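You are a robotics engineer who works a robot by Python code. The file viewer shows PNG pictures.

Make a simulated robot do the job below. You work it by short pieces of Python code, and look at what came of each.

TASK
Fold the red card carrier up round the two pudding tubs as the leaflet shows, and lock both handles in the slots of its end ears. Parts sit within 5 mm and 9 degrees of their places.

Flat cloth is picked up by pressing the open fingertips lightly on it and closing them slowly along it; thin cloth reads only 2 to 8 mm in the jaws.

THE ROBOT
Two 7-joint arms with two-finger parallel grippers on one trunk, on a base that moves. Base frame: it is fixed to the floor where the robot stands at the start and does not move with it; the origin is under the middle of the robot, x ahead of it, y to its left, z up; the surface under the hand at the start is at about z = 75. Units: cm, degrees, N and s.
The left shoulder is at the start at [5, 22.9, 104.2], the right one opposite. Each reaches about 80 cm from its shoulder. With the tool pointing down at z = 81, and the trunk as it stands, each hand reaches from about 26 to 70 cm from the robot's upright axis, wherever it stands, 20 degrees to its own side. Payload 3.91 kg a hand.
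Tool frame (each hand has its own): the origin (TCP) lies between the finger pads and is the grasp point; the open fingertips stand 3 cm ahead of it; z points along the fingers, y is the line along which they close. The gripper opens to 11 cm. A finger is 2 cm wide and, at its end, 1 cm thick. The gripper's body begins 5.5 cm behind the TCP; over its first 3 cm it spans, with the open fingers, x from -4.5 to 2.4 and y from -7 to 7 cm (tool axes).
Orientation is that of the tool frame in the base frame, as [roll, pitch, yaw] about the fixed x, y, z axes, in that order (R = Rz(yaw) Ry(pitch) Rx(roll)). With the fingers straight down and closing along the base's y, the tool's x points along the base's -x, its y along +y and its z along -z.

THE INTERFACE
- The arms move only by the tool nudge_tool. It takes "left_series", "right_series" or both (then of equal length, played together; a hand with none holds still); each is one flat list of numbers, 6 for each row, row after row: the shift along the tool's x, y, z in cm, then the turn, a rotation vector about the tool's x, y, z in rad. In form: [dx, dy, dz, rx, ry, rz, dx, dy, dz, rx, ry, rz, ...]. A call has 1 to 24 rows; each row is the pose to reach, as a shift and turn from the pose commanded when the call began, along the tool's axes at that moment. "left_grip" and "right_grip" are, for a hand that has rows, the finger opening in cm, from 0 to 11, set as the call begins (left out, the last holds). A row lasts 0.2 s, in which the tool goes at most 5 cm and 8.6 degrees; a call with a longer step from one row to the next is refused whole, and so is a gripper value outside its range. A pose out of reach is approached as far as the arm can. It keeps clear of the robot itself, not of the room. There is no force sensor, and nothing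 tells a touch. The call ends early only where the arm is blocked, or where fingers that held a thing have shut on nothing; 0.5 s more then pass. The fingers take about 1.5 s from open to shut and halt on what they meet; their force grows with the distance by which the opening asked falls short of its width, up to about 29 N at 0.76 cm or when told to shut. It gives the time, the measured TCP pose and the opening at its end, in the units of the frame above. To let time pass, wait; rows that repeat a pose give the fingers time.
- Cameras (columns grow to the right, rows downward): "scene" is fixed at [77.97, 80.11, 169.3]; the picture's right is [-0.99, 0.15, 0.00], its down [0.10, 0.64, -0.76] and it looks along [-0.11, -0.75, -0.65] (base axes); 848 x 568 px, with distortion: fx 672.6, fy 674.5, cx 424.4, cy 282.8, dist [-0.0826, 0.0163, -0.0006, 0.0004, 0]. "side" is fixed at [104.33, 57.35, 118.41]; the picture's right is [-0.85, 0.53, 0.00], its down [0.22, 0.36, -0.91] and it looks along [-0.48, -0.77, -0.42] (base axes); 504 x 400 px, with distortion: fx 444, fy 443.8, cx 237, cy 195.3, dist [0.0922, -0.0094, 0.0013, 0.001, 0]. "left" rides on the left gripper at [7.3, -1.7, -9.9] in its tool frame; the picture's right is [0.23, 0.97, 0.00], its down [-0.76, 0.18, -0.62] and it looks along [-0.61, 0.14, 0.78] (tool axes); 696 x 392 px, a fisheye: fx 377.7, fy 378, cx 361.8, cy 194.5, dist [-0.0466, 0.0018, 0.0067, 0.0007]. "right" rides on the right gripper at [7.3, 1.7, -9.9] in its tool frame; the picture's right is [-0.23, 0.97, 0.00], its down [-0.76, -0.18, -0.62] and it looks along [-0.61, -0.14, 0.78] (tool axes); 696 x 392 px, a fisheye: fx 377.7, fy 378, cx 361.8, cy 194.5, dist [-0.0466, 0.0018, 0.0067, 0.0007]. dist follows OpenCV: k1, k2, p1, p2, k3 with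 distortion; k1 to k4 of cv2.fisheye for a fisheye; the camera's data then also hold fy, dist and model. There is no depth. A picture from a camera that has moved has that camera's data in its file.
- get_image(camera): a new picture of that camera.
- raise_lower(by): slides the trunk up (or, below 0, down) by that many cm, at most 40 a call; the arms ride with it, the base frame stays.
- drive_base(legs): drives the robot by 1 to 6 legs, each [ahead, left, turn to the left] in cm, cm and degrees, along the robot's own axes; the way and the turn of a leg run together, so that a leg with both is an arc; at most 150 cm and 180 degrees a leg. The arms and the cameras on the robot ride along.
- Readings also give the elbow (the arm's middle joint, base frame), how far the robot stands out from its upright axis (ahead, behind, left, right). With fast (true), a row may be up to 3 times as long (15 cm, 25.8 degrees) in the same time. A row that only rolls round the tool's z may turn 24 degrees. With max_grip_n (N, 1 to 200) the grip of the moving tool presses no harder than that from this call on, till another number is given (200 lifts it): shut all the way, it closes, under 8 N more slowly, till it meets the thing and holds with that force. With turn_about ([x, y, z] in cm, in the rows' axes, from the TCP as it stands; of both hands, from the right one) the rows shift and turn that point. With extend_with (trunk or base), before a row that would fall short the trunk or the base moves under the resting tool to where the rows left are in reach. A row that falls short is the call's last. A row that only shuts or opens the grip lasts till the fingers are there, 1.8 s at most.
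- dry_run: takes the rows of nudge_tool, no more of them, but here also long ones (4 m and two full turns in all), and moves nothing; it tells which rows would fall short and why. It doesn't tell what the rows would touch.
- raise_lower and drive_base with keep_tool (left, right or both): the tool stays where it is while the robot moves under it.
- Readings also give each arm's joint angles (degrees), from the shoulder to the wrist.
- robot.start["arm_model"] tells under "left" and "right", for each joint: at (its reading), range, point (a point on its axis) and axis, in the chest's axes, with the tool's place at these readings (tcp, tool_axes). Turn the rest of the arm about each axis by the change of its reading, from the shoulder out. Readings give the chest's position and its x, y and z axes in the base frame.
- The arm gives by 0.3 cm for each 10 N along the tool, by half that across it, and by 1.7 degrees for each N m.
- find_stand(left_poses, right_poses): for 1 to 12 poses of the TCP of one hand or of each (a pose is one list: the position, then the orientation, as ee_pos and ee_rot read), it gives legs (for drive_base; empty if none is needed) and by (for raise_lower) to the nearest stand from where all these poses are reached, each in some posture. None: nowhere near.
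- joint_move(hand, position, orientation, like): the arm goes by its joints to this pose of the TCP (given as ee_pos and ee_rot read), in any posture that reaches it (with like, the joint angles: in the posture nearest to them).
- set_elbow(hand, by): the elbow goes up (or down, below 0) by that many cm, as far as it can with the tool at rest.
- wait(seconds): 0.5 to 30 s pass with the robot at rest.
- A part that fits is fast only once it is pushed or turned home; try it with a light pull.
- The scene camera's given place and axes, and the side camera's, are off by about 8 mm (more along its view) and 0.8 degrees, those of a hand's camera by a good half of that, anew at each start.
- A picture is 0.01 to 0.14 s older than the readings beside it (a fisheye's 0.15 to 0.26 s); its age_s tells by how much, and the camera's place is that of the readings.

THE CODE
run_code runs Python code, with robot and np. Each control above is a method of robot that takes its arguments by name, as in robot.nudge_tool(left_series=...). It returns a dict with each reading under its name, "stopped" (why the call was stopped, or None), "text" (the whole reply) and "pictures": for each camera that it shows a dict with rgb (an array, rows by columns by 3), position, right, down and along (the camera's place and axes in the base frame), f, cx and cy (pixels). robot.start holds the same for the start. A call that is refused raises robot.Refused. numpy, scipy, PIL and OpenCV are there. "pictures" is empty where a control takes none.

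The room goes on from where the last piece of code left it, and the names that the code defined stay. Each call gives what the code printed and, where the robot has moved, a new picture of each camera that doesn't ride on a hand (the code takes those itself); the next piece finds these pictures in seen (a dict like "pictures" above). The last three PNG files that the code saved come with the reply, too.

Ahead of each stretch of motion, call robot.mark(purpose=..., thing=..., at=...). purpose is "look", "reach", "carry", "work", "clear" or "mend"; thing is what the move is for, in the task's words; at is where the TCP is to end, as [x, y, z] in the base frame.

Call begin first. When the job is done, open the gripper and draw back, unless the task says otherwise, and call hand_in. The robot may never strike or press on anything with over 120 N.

Request:
begin()

```text
The code runs in /workdir/runs/start0.
clock: 0.0
left_ee_pos: [45.08, 17.86, 97.2]
left_ee_rot: [179.9, 0.1, -180.0]
left_width: 11.03
left_joint angles: [86.1, 38.4, -62.6, 100.4, 91.5, -115.2, 61.6]
left_elbow: [30.39, 40.75, 103.42]
right_ee_pos: [39.2, -13.74, 99.08]
right_ee_rot: [-180.0, 0.0, 180.0]
right_width: 10.99
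right_joint angles: [89.8, 35.8, -63.0, 110.4, -80.2, 115.2, -103.3]
right_elbow: [31.26, -39.73, 104.74]
trunk travel left (down, up): [-26.2, 24.1]
robot x, y, heading: [-0.03, 0.25, 0.1]
stands out: [49.7, 29.5, 47.9, 46.5]
chest position: [0.06, 0.05, 104.25]
chest axes: [[1.0, 0.0, 0.0], [0.0, 1.0, 0.0], [0.0, 0.0, 1.0]]
at 0 s; pictures: scene, side
```

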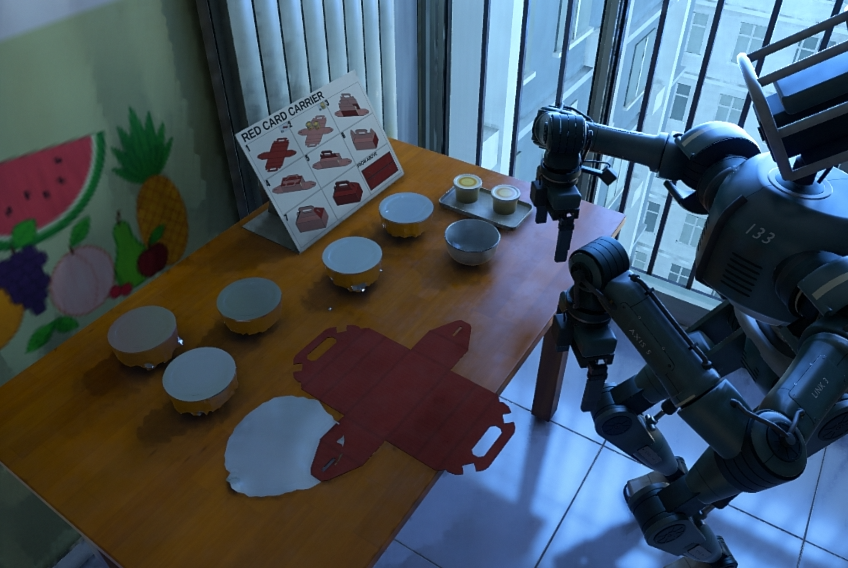

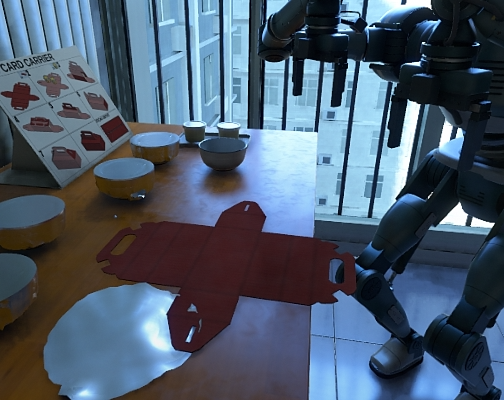

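```python
from PIL import Image
import cv2, os
print(robot.start.keys())
print(robot.start['arm_model'])
P = robot.start['pictures']
for k,v in P.items():
    print(k,{a:b for a,b in v.items() if a!='rgb'})
im=Image.fromarray(P['scene']['rgb'])
im.crop((225,60,415,260)).resize((1330,1400),Image.LANCZOS).save('leaf.png')
L=robot.get_image(camera='left'); R=robot.get_image(camera='right')
print(L['text'])
Image.fromarray(L['pictures']['left']['rgb']).resize((1392,784),Image.LANCZOS).save('L.png')
Image.fromarray(R['pictures']['right']['rgb']).resize((1392,784),Image.LANCZOS).save('R.png')
```

```text
dict_keys(['stopped', 'text', 'clock', 'left_ee_pos', 'left_ee_rot', 'left_width', 'left_joint angles', 'left_elbow', 'right_ee_pos', 'right_ee_rot', 'right_width', 'right_joint angles', 'right_elbow', 'trunk travel left (down, up)', 'robot x, y, heading', 'stands out', 'chest position', 'chest axes', 'pictures', 'arm_model'])
{'left': {'at': [86.14, 38.37, -62.56, 100.36, 91.53, -115.17, 61.6], 'range': [[-66.0, 170.0], [-23.0, 147.0], [-147.0, 147.0], [2.0, 144.0], [-164.0, 164.0], [-115.0, 115.0], [-172.0, 172.0]], 'point': [[5.0, 16.46, 0.0], [5.0, 22.9, 0.0], [12.28, 28.67, -0.49], [30.41, 40.75, -0.79], [36.29, 34.08, 3.34], [45.07, 17.84, 12.01], [45.07, 17.84, 6.51]], 'axis': [[0.0, -1.0, 0.0], [0.0673, 0.0, 0.9977], [-0.7823, -0.6207, 0.0528], [0.2256, -0.3612, -0.9048], [-0.4305, 0.7962, -0.4252], [-0.8797, -0.4756, 0.0], [0.0001, -0.0001, 1.0]], 'slides': [False, False, False, False, False, False, False], 'tcp': [45.07, 17.84, -6.99], 'tool_axes': [[-1.0, -0.0001, 0.0001], [-0.0001, 1.0, 0.0001], [-0.0001, 0.0001, -1.0]]}, 'right': {'at': [89.77, 35.84, -62.96, 110.39, -80.17, 115.16, -103.3], 'range': [[-66.0, 170.0], [-23.0, 147.0], [-147.0, 147.0], [2.0, 144.0],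 [-164.0, 164.0], [-115.0, 115.0], [-172.0, 172.0]], 'point': [[5.0, -16.46, 0.0], [5.0, -22.9, 0.0], [12.54, -28.35, -0.03], [31.18, -39.61, 0.8], [35.06, -31.75, 5.19], [39.31, -13.78, 13.87], [39.31, -13.78, 8.37]], 'axis': [[0.0, -1.0, 0.0], [-0.0041, 0.0, -1.0], [0.8106, -0.5856, -0.0033], [-0.2625, -0.3685, 0.8918], [0.2083, 0.8808, 0.4252], [-0.9732, 0.2301, 0.0001], [-0.0001, 0.0001, -1.0]], 'slides': [False, False, False, False, False, False, False], 'tcp': [39.31, -13.78, -5.13], 'tool_axes': [[-1.0, 0.0, 0.0001], [0.0, 1.0, 0.0001], [-0.0001, 0.0001, -1.0]]}}
scene {'position': array([ 77.97,  80.11, 169.3 ]), 'right': array([-0.9885,  0.1515,  0.    ]), 'down': array([ 0.0988,  0.6445, -0.7582]), 'along': array([-0.1148, -0.7494, -0.6521]), 'f': 672.6, 'cx': 424.4, 'cy': 282.8, 'fy': 674.5, 'dist': array([-0.0826,  0.0163, -0.0006,  0.0004,  0.    ]), 'model': 'radial', 'age_s': 0.061}
right {'position': array([ 32.08, -11.96, 108.93]), 'right': array([ 0.2269,  0.9739, -0.0012]), 'down': array([ 0.7622, -0.1769,  0.6227]), 'along': array([ 0.6062, -0.1423, -0.7824]), 'f': 377.7, 'cx': 361.8, 'cy': 194.5, 'fy': 378.0, 'dist': array([-0.0466,  0.0018,  0.0067,  0.0007]), 'model': 'fisheye', 'age_s': 0.181}
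left {'position': array([ 37.62,  16.06, 107.04]), 'right': array([-2.263e-01,  9.740e-01,  3.000e-04]), 'down': array([0.7612, 0.1767, 0.6239]), 'along': array([ 0.6076,  0.1414, -0.7815]), 'f': 377.7, 'cx': 361.8, 'cy': 194.5, 'fy': 378.0, 'dist': array([-0.0466,  0.0018,  0.0067,  0.0007]), 'model': 'fisheye', 'age_s': 0.205}
side {'position': array([104.33,  57.35, 118.41]), 'right': array([-0.8478,  0.5303,  0.    ]), 'down': array([ 0.2232,  0.3569, -0.9071]), 'along': array([-0.481, -0.769, -0.421]), 'f': 444.0, 'cx': 237.0, 'cy': 195.3, 'fy': 443.8, 'dist': array([ 0.0922, -0.0094,  0.0013,  0.001 ,  0.    ]), 'model': 'radial', 'age_s': 0.107}
taken
at 0 s; pictures: leaf.png, L.png, R.png
```

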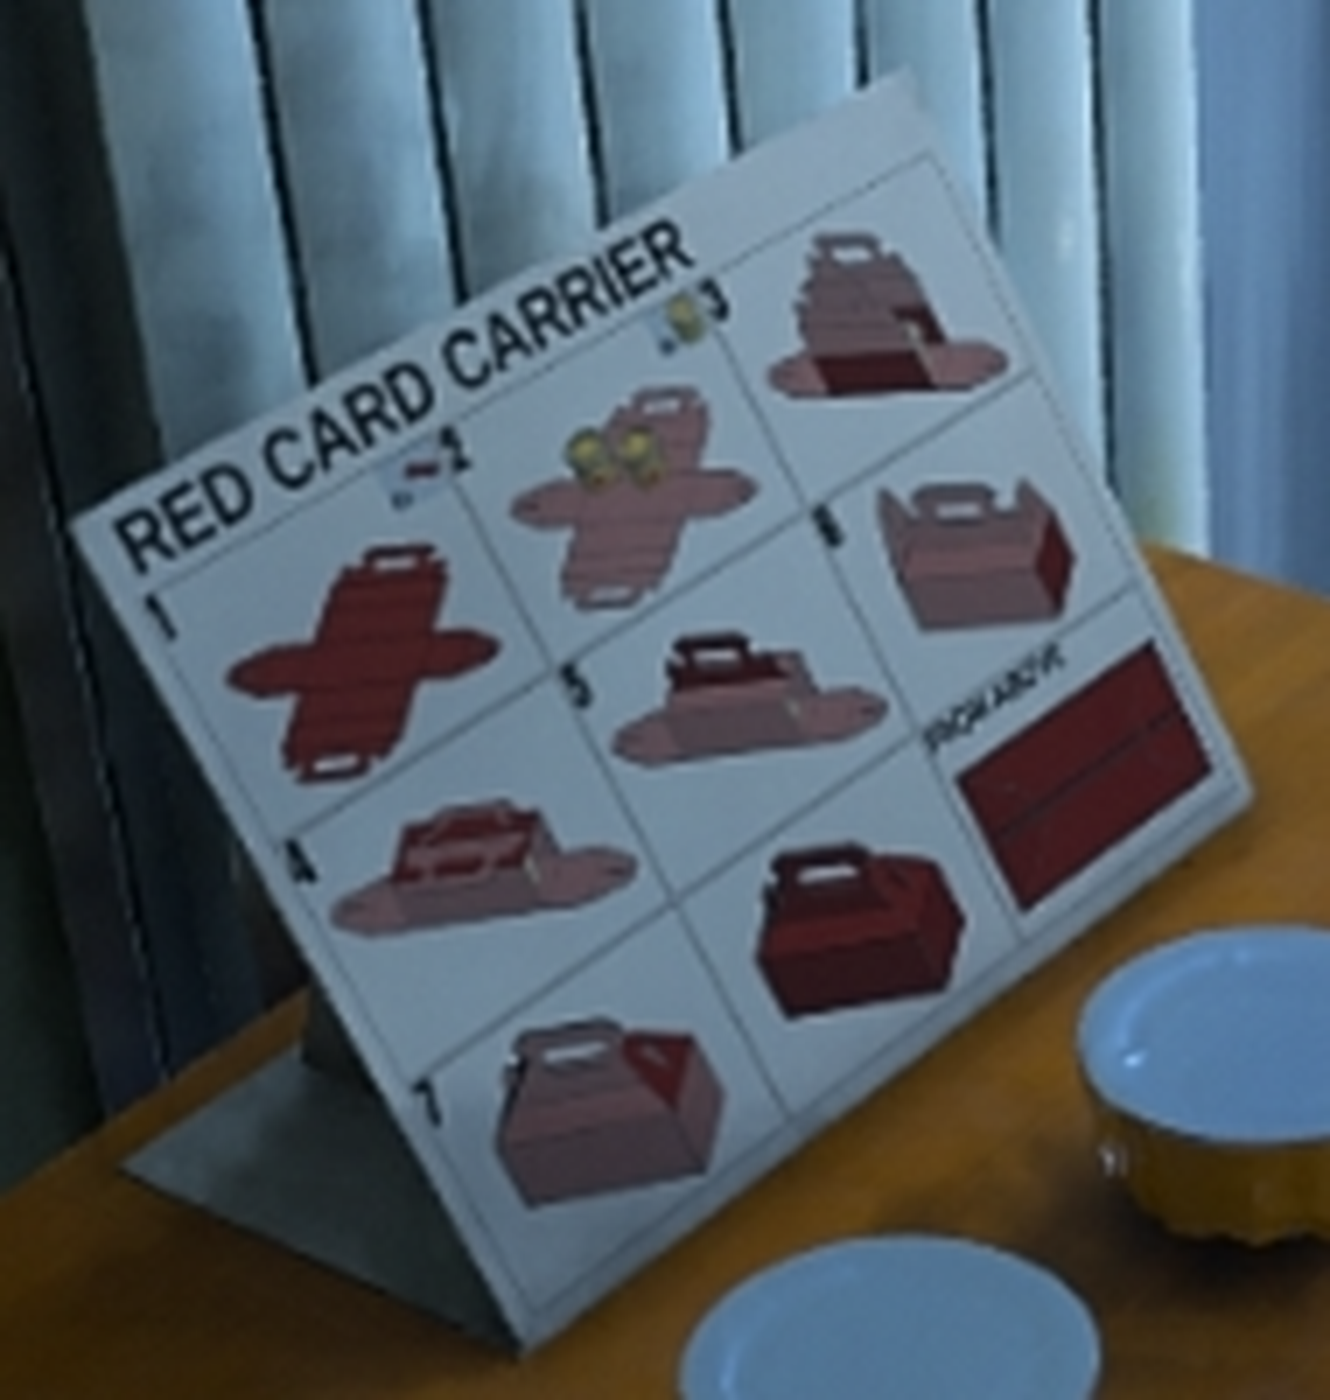

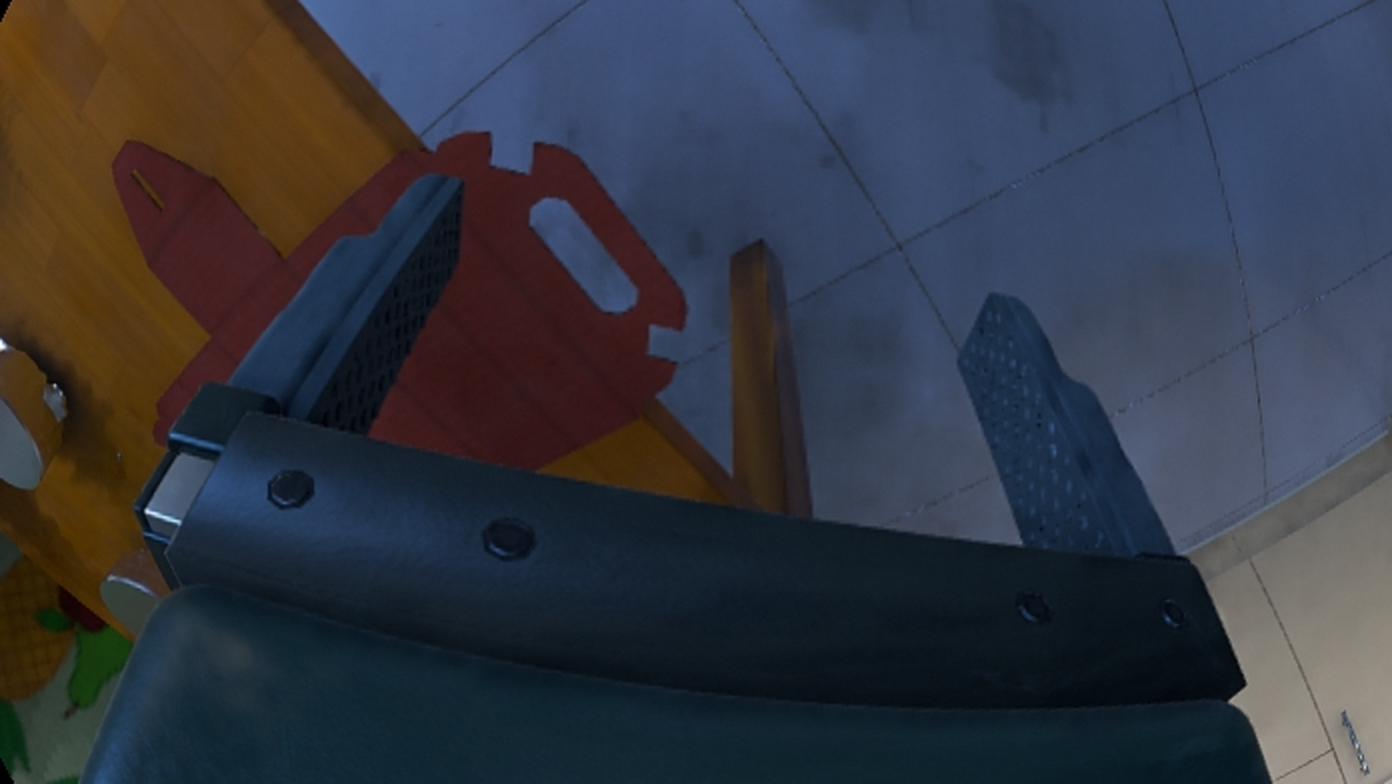

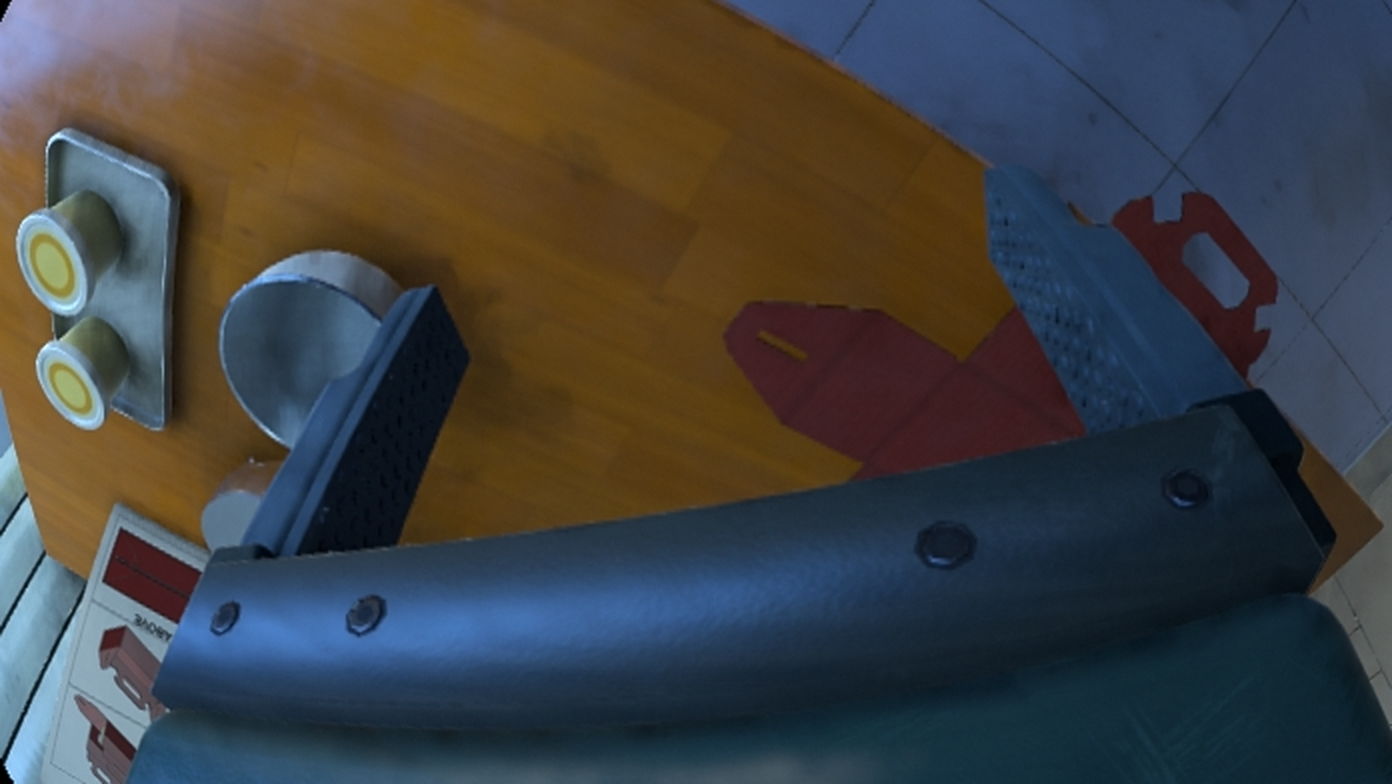

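```python
from scipy.spatial.transform import Rotation as Rot
from PIL import ImageDraw
def camK(c): return np.array([[c['f'],0,c['cx']],[0,c['fy'],c['cy']],[0,0,1.]])
def camR(c): return np.array([c['right'],c['down'],c['along']],float)
def proj(c,X):
    X=np.atleast_2d(np.asarray(X,float)); Y=(X-c['position'])@camR(c).T
    d=np.asarray(c['dist'],float)
    if c['model']=='fisheye':
        r=np.hypot(Y[:,0],Y[:,1]); th=np.arctan2(r,Y[:,2])
        td=th*(1+d[0]*th**2+d[1]*th**4+d[2]*th**6+d[3]*th**8)
        s=td/np.maximum(r,1e-9); x=Y[:,0]*s; y=Y[:,1]*s
    else:
        x0=Y[:,0]/Y[:,2]; y0=Y[:,1]/Y[:,2]; r2=x0*x0+y0*y0
        k=1+d[0]*r2+d[1]*r2**2+d[4]*r2**3
        x=x0*k+2*d[2]*x0*y0+d[3]*(r2+2*x0*x0); y=y0*k+d[2]*(r2+2*y0*y0)+2*d[3]*x0*y0
    return np.stack([c['f']*x+c['cx'],c['fy']*y+c['cy']],1)
def ray(c,uv):
    uv=np.asarray(uv,float).reshape(-1,1,2)
    if c['model']=='fisheye':
        p=cv2.fisheye.undistortPoints(uv,camK(c),np.asarray(c['dist'],float))
    else: p=cv2.undistortPoints(uv,camK(c),np.asarray(c['dist'],float))
    p=p.reshape(-1,2); v=np.c_[p,np.ones(len(p))]@camR(c)
    return v/np.linalg.norm(v,axis=1,keepdims=True)
def onz(c,uv,z):
    v=ray(c,uv); t=(z-c['position'][2])/v[:,2]
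    return c['position']+v*t[:,None]
def tri(obs):
    A=np.zeros((3,3));b=np.zeros(3)
    for c,uv in obs:
        v=ray(c,uv)[0]; M=np.eye(3)-np.outer(v,v); A+=M; b+=M@c['position']
    X=np.linalg.solve(A,b)
    return X,[float(np.linalg.norm(np.cross(X-c['position'],ray(c,uv)[0]))) for c,uv in obs]
def grab(cam,n=6):
    cs=[robot.get_image(camera=cam)['pictures'][cam] for i in range(n)]
    c=dict(cs[-1]); c['rgb']=np.mean([k['rgb'].astype(float) for k in cs],0).round().astype(np.uint8); return c
def gam(a,g=0.65): return (255*(a/255.)**g).astype(np.uint8)
def ortho(c,x0,x1,y0,y1,z,s=20,g=0.65,grid=5):
    # picture: up=+x, left=+y
    xs=x1-(np.arange(int((x1-x0)*s))+.5)/s; ys=y1-(np.arange(int((y1-y0)*s))+.5)/s
    YY,XX=np.meshgrid(ys,xs)
    uv=proj(c,np.c_[XX.ravel(),YY.ravel(),np.full(XX.size,z)]).astype(np.float32)
    o=cv2.remap(c['rgb'],uv[:,0].reshape(XX.shape),uv[:,1].reshape(XX.shape),cv2.INTER_CUBIC)
    im=Image.fromarray(gam(o,g)); d=ImageDraw.Draw(im,'RGBA')
    if grid:
        for x in np.arange(np.ceil(x0/grid)*grid,x1,grid):
            d.line([(0,(x1-x)*s),(im.width,(x1-x)*s)],fill=(255,255,255,60)); d.text((2,(x1-x)*s),'%g'%x,fill=(255,255,0))
        for y in np.arange(np.ceil(y0/grid)*grid,y1,grid):
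            d.line([((y1-y)*s,0),((y1-y)*s,im.height)],fill=(255,255,255,60)); d.text(((y1-y)*s+2,2),'%g'%y,fill=(255,255,0))
    return im
def crop(c,box,s=4,g=0.65,pts=None,grid=20):
    im=Image.fromarray(gam(c['rgb'],g)).crop(box); im=im.resize((im.width*s,im.height*s),Image.BICUBIC); d=ImageDraw.Draw(im,'RGBA')
    if grid:
        for u in range(-(-box[0]//grid)*grid,box[2],grid):
            X=(u-box[0]+.5)*s; d.line([(X,0),(X,8)],fill=(255,255,0)); d.text((X+2,8),str(u),fill=(255,255,0))
        for v in range(-(-box[1]//grid)*grid,box[3],grid):
            Y=(v-box[1]+.5)*s; d.line([(0,Y),(8,Y)],fill=(255,255,0)); d.text((10,Y-4),str(v),fill=(255,255,0))
    if pts is not None:
        for u,v in proj(c,pts):
            X=(u-box[0]+.5)*s;Y=(v-box[1]+.5)*s; d.ellipse([X-2,Y-2,X+2,Y+2],fill=(0,255,0))
    return im
C0={k:grab(k,10) for k in ['scene','side','left','right']}
ortho(C0['scene'],35,105,-15,45,75,s=18).save('a.png')
ortho(C0['side'],35,105,-15,45,75,s=18).save('b.png')
ortho(C0['left'],35,105,-15,45,75,s=18).save('c.png')
```

```text
at 0 s; pictures: a.png, b.png, c.png
```

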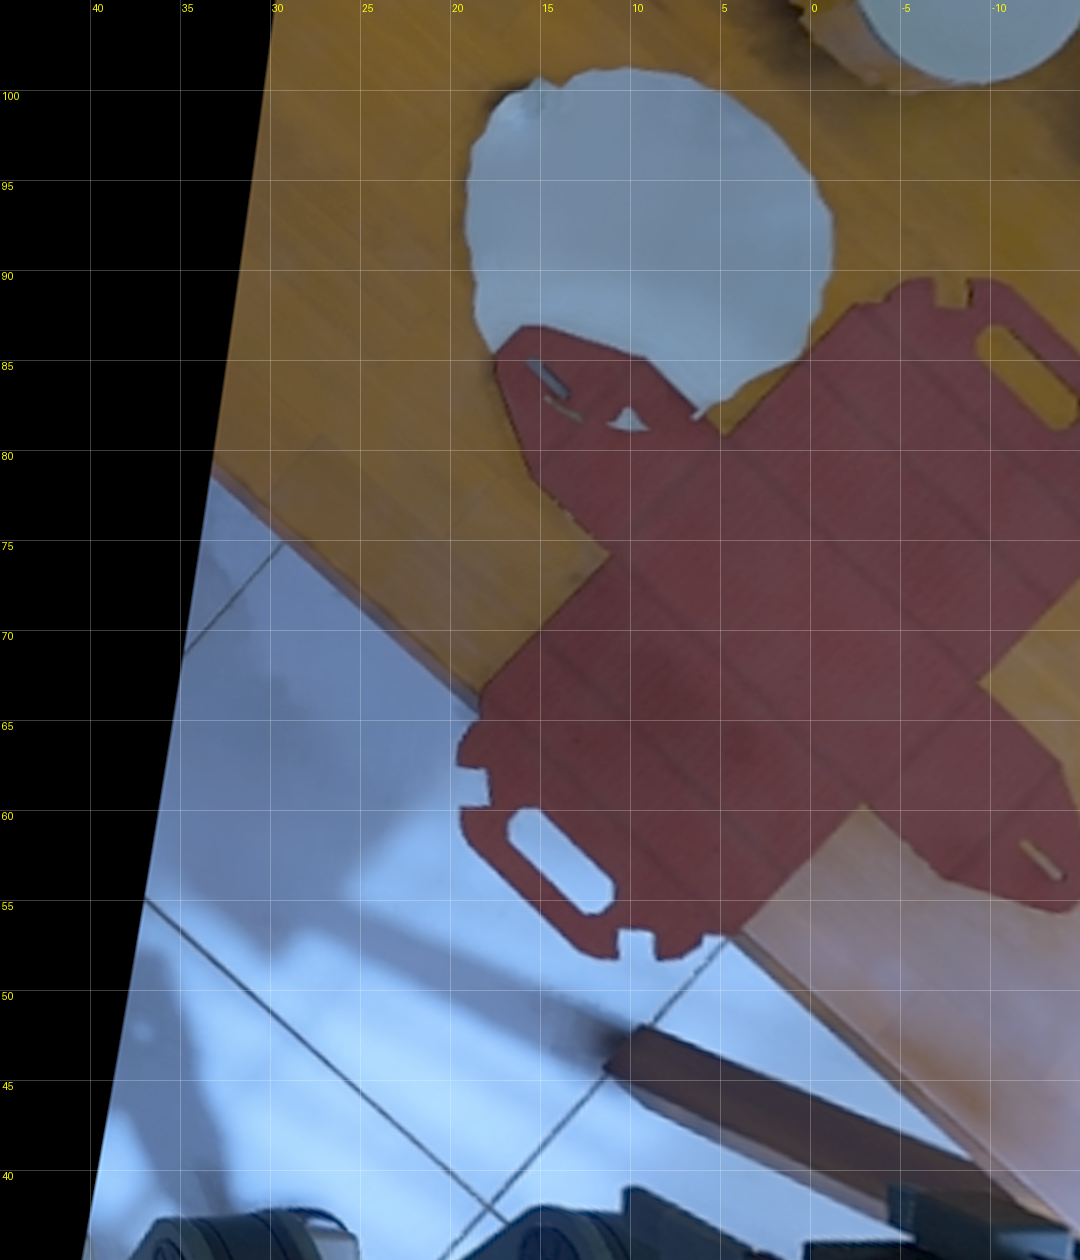

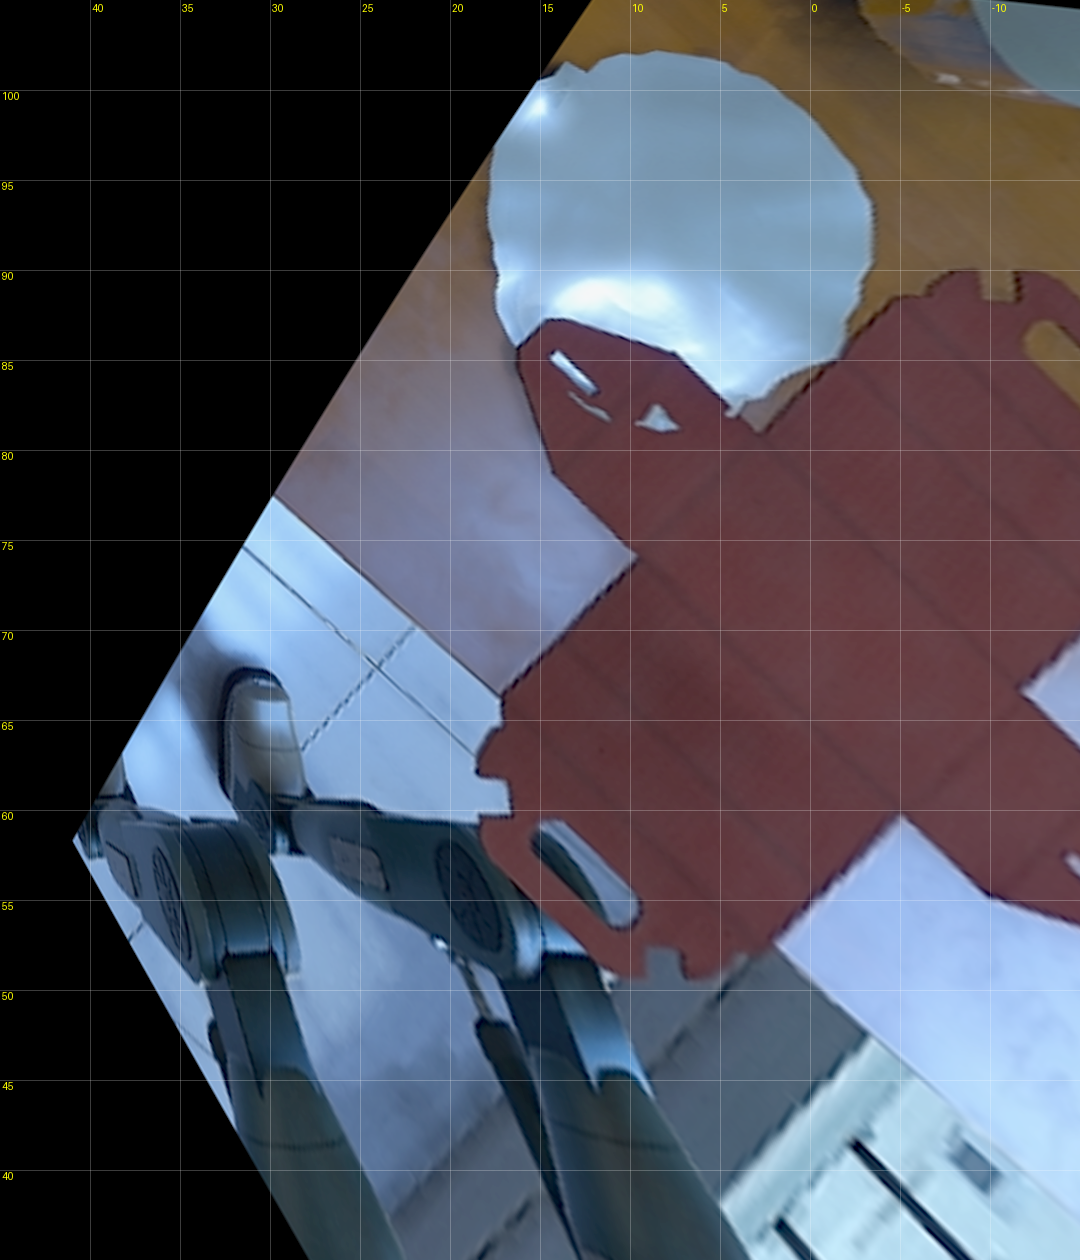

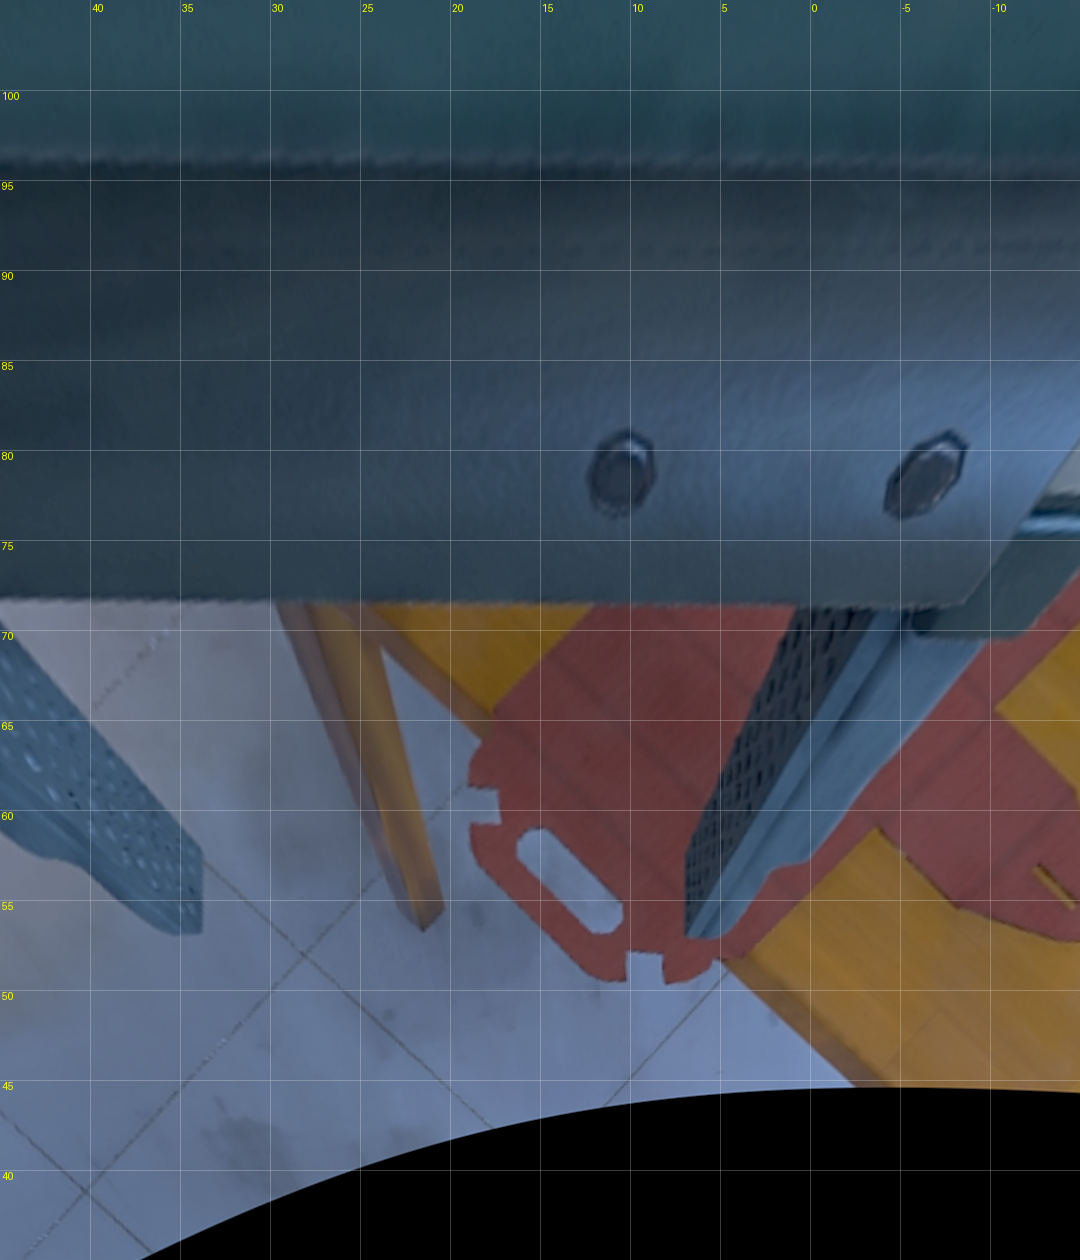

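```python
ortho(C0['scene'],-10,140,-100,45,75,s=8,grid=10).save('a.png')
src=np.float32([[235,134],[354,69.5],[404,175],[299.5,253]])
H=cv2.getPerspectiveTransform(src,np.float32([[0,0],[1400,0],[1400,1300],[0,1300]]))
c=grab('scene',30)
Image.fromarray(gam(cv2.warpPerspective(c['rgb'],H,(1400,1300),flags=cv2.INTER_LANCZOS4),0.6)).save('b.png')
crop(grab('side',30),(0,40,140,195),9).save('c.png')
```

```text
at 0 s; pictures: a.png, b.png, c.png
```

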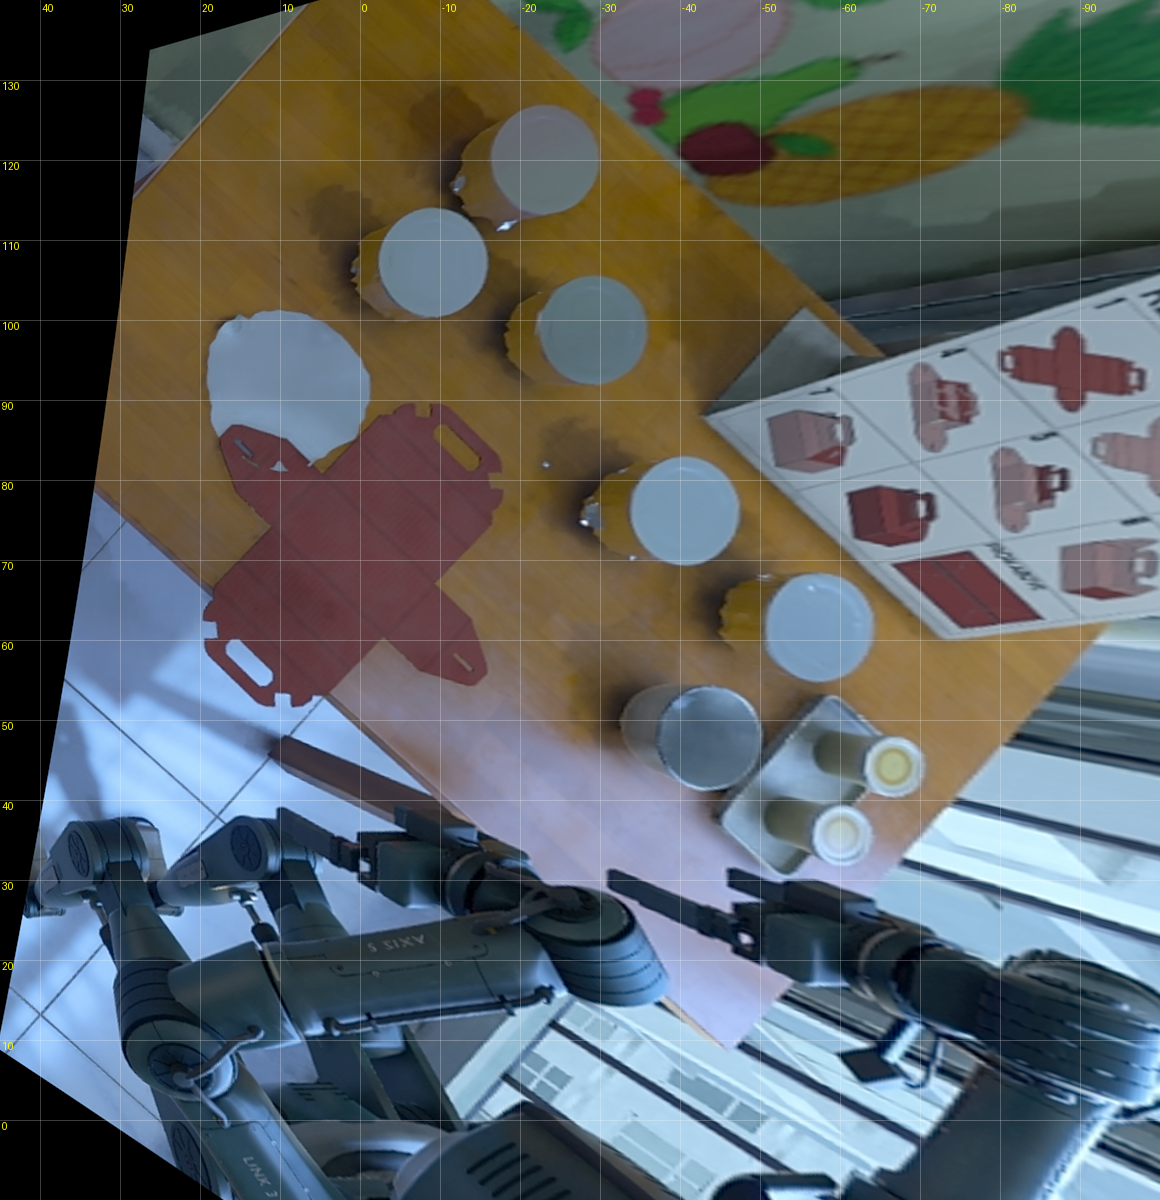

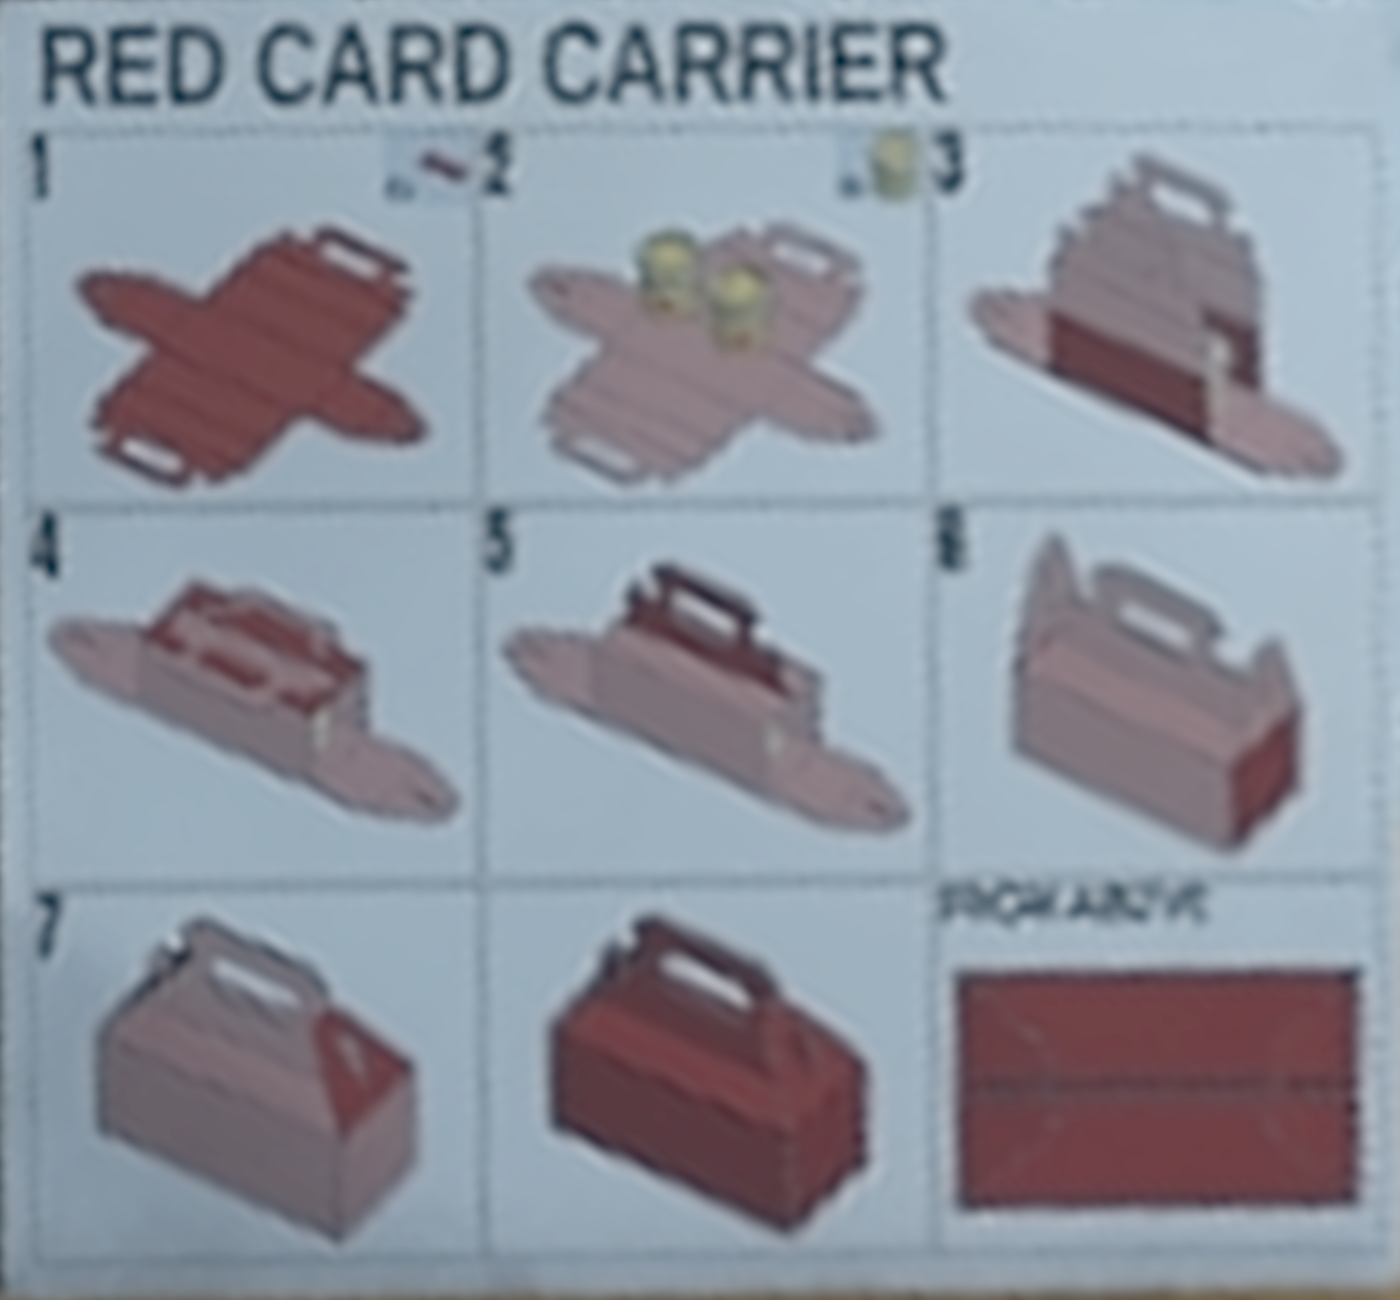

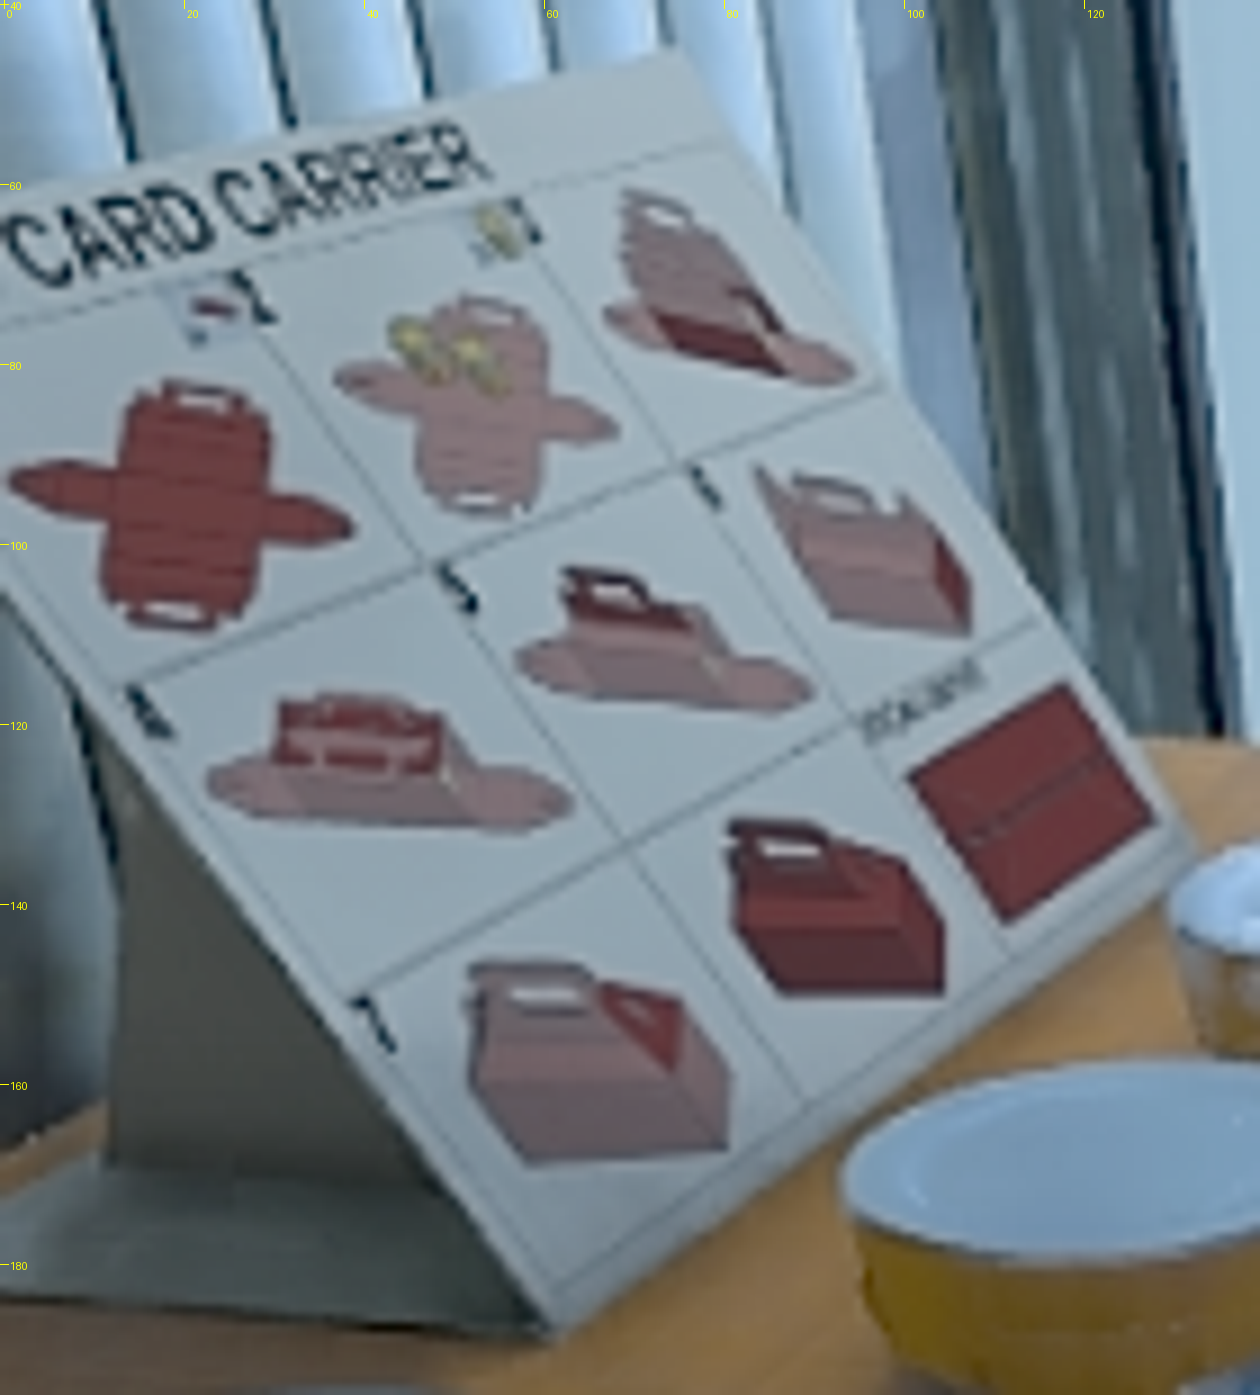

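```python
crop(C0['scene'],(280,310,530,490),6).save('a.png')
crop(C0['side'],(90,190,365,360),5).save('b.png')
crop(C0['left'],(40,50,380,250),4).save('c.png')
```

```text
at 0 s; pictures: a.png, b.png, c.png
```

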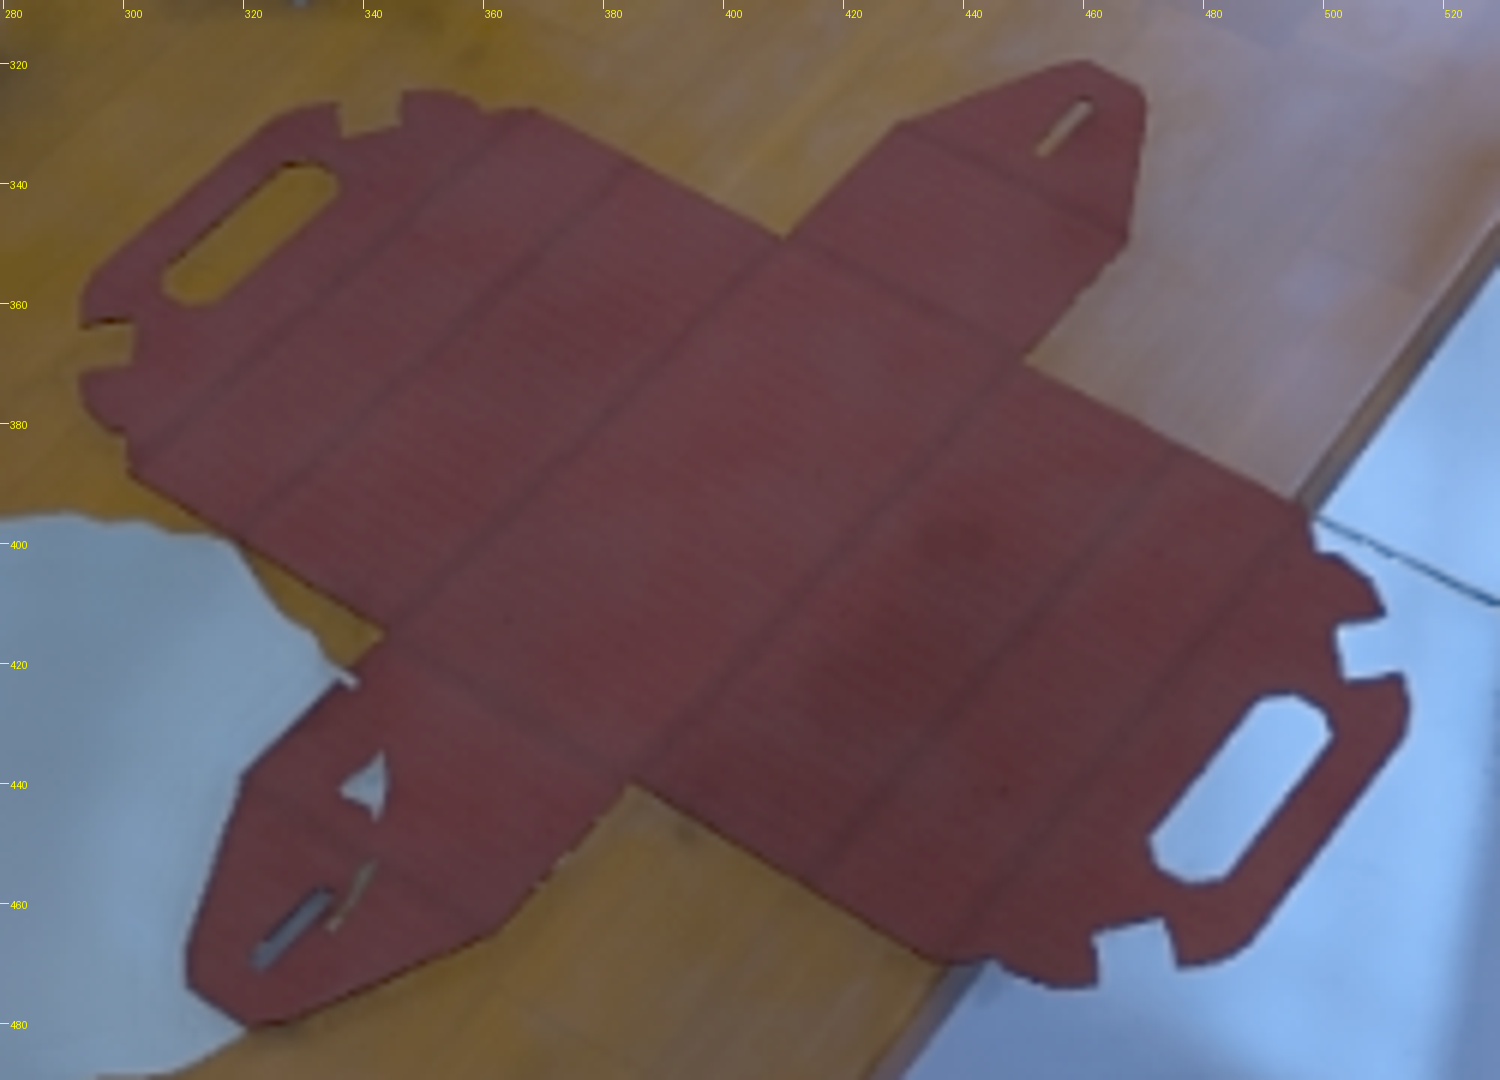

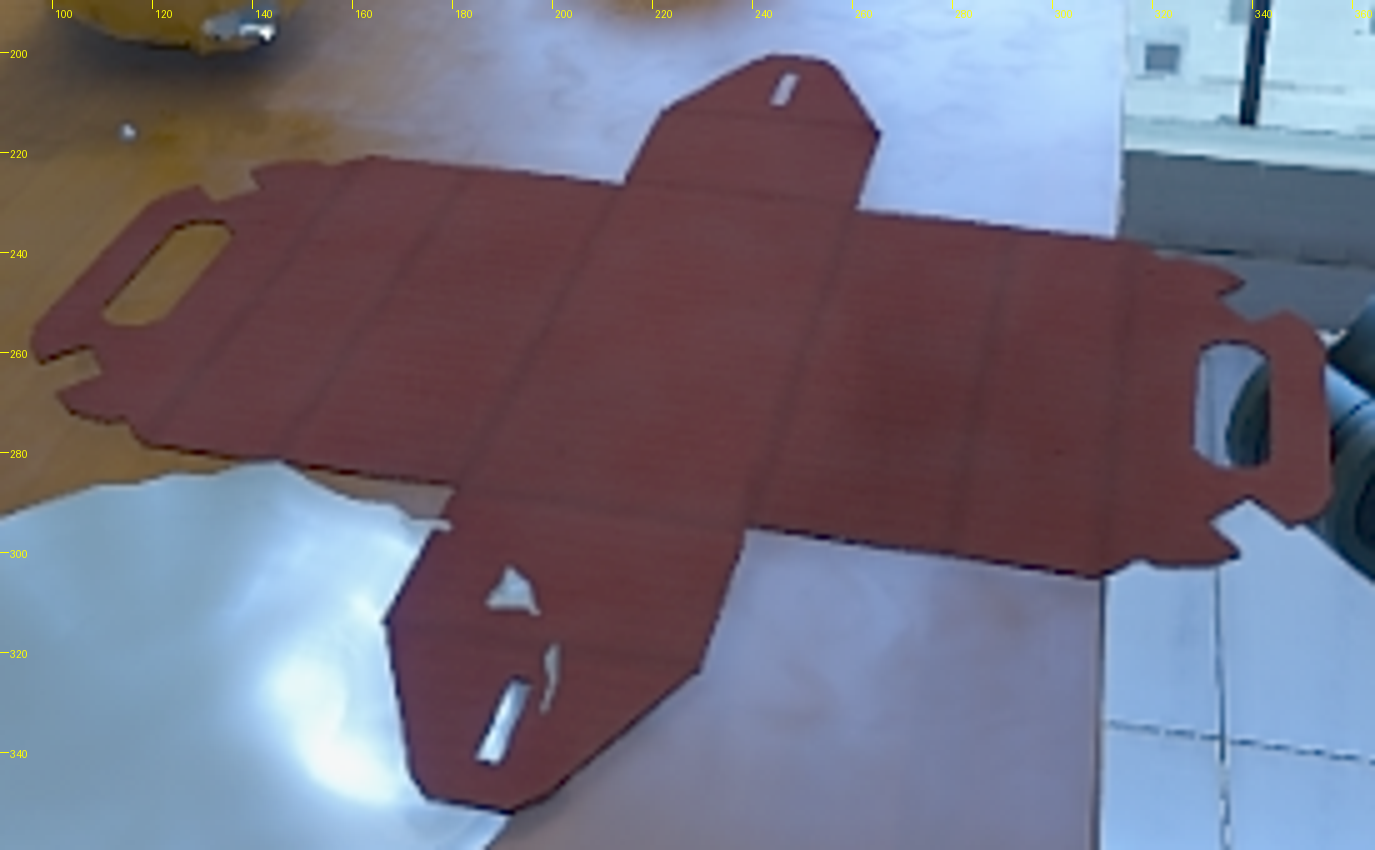

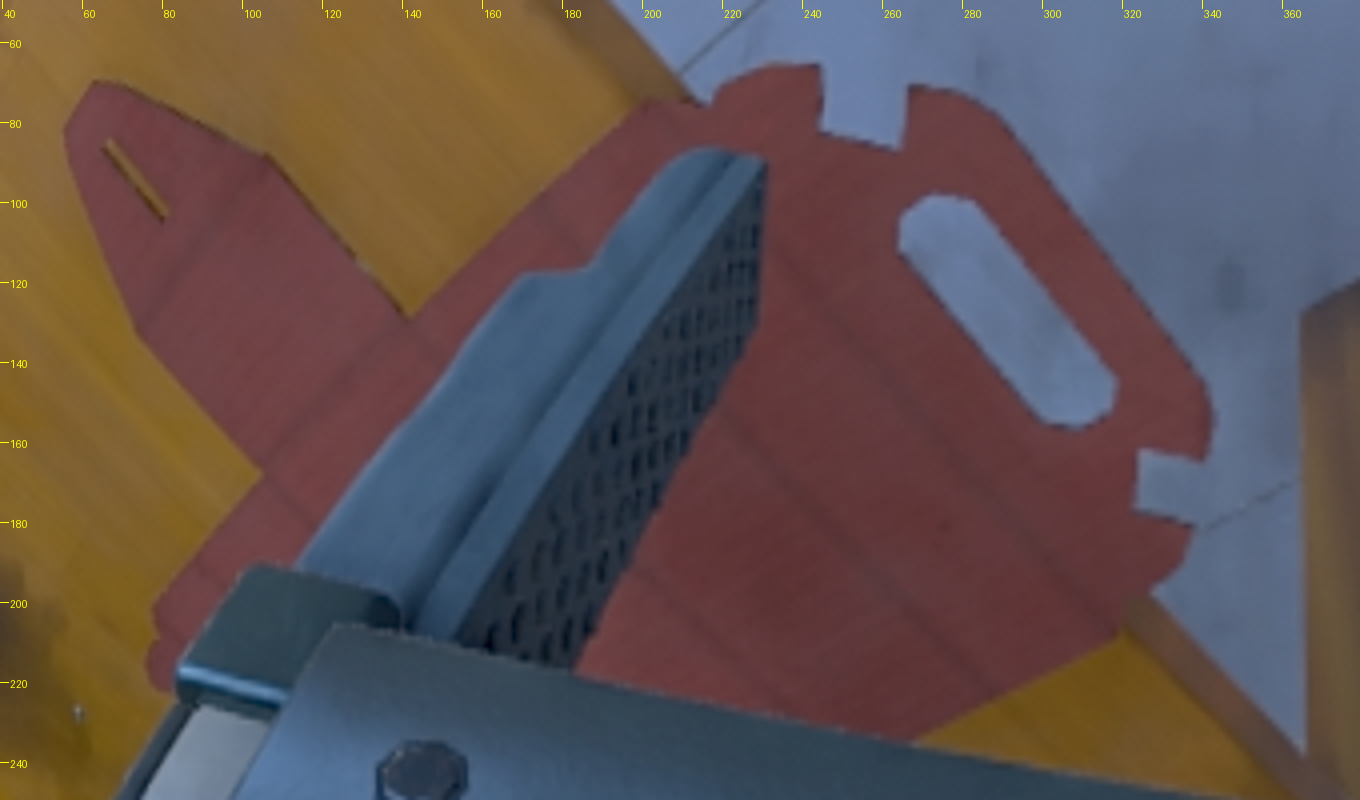

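```python
crop(C0['right'],(350,80,696,260),4).save('a.png')
crop(C0['side'],(270,0,504,170),6).save('b.png')
crop(C0['scene'],(430,150,640,430),5).save('c.png')
```

```text
at 0 s; pictures: a.png, b.png, c.png
```

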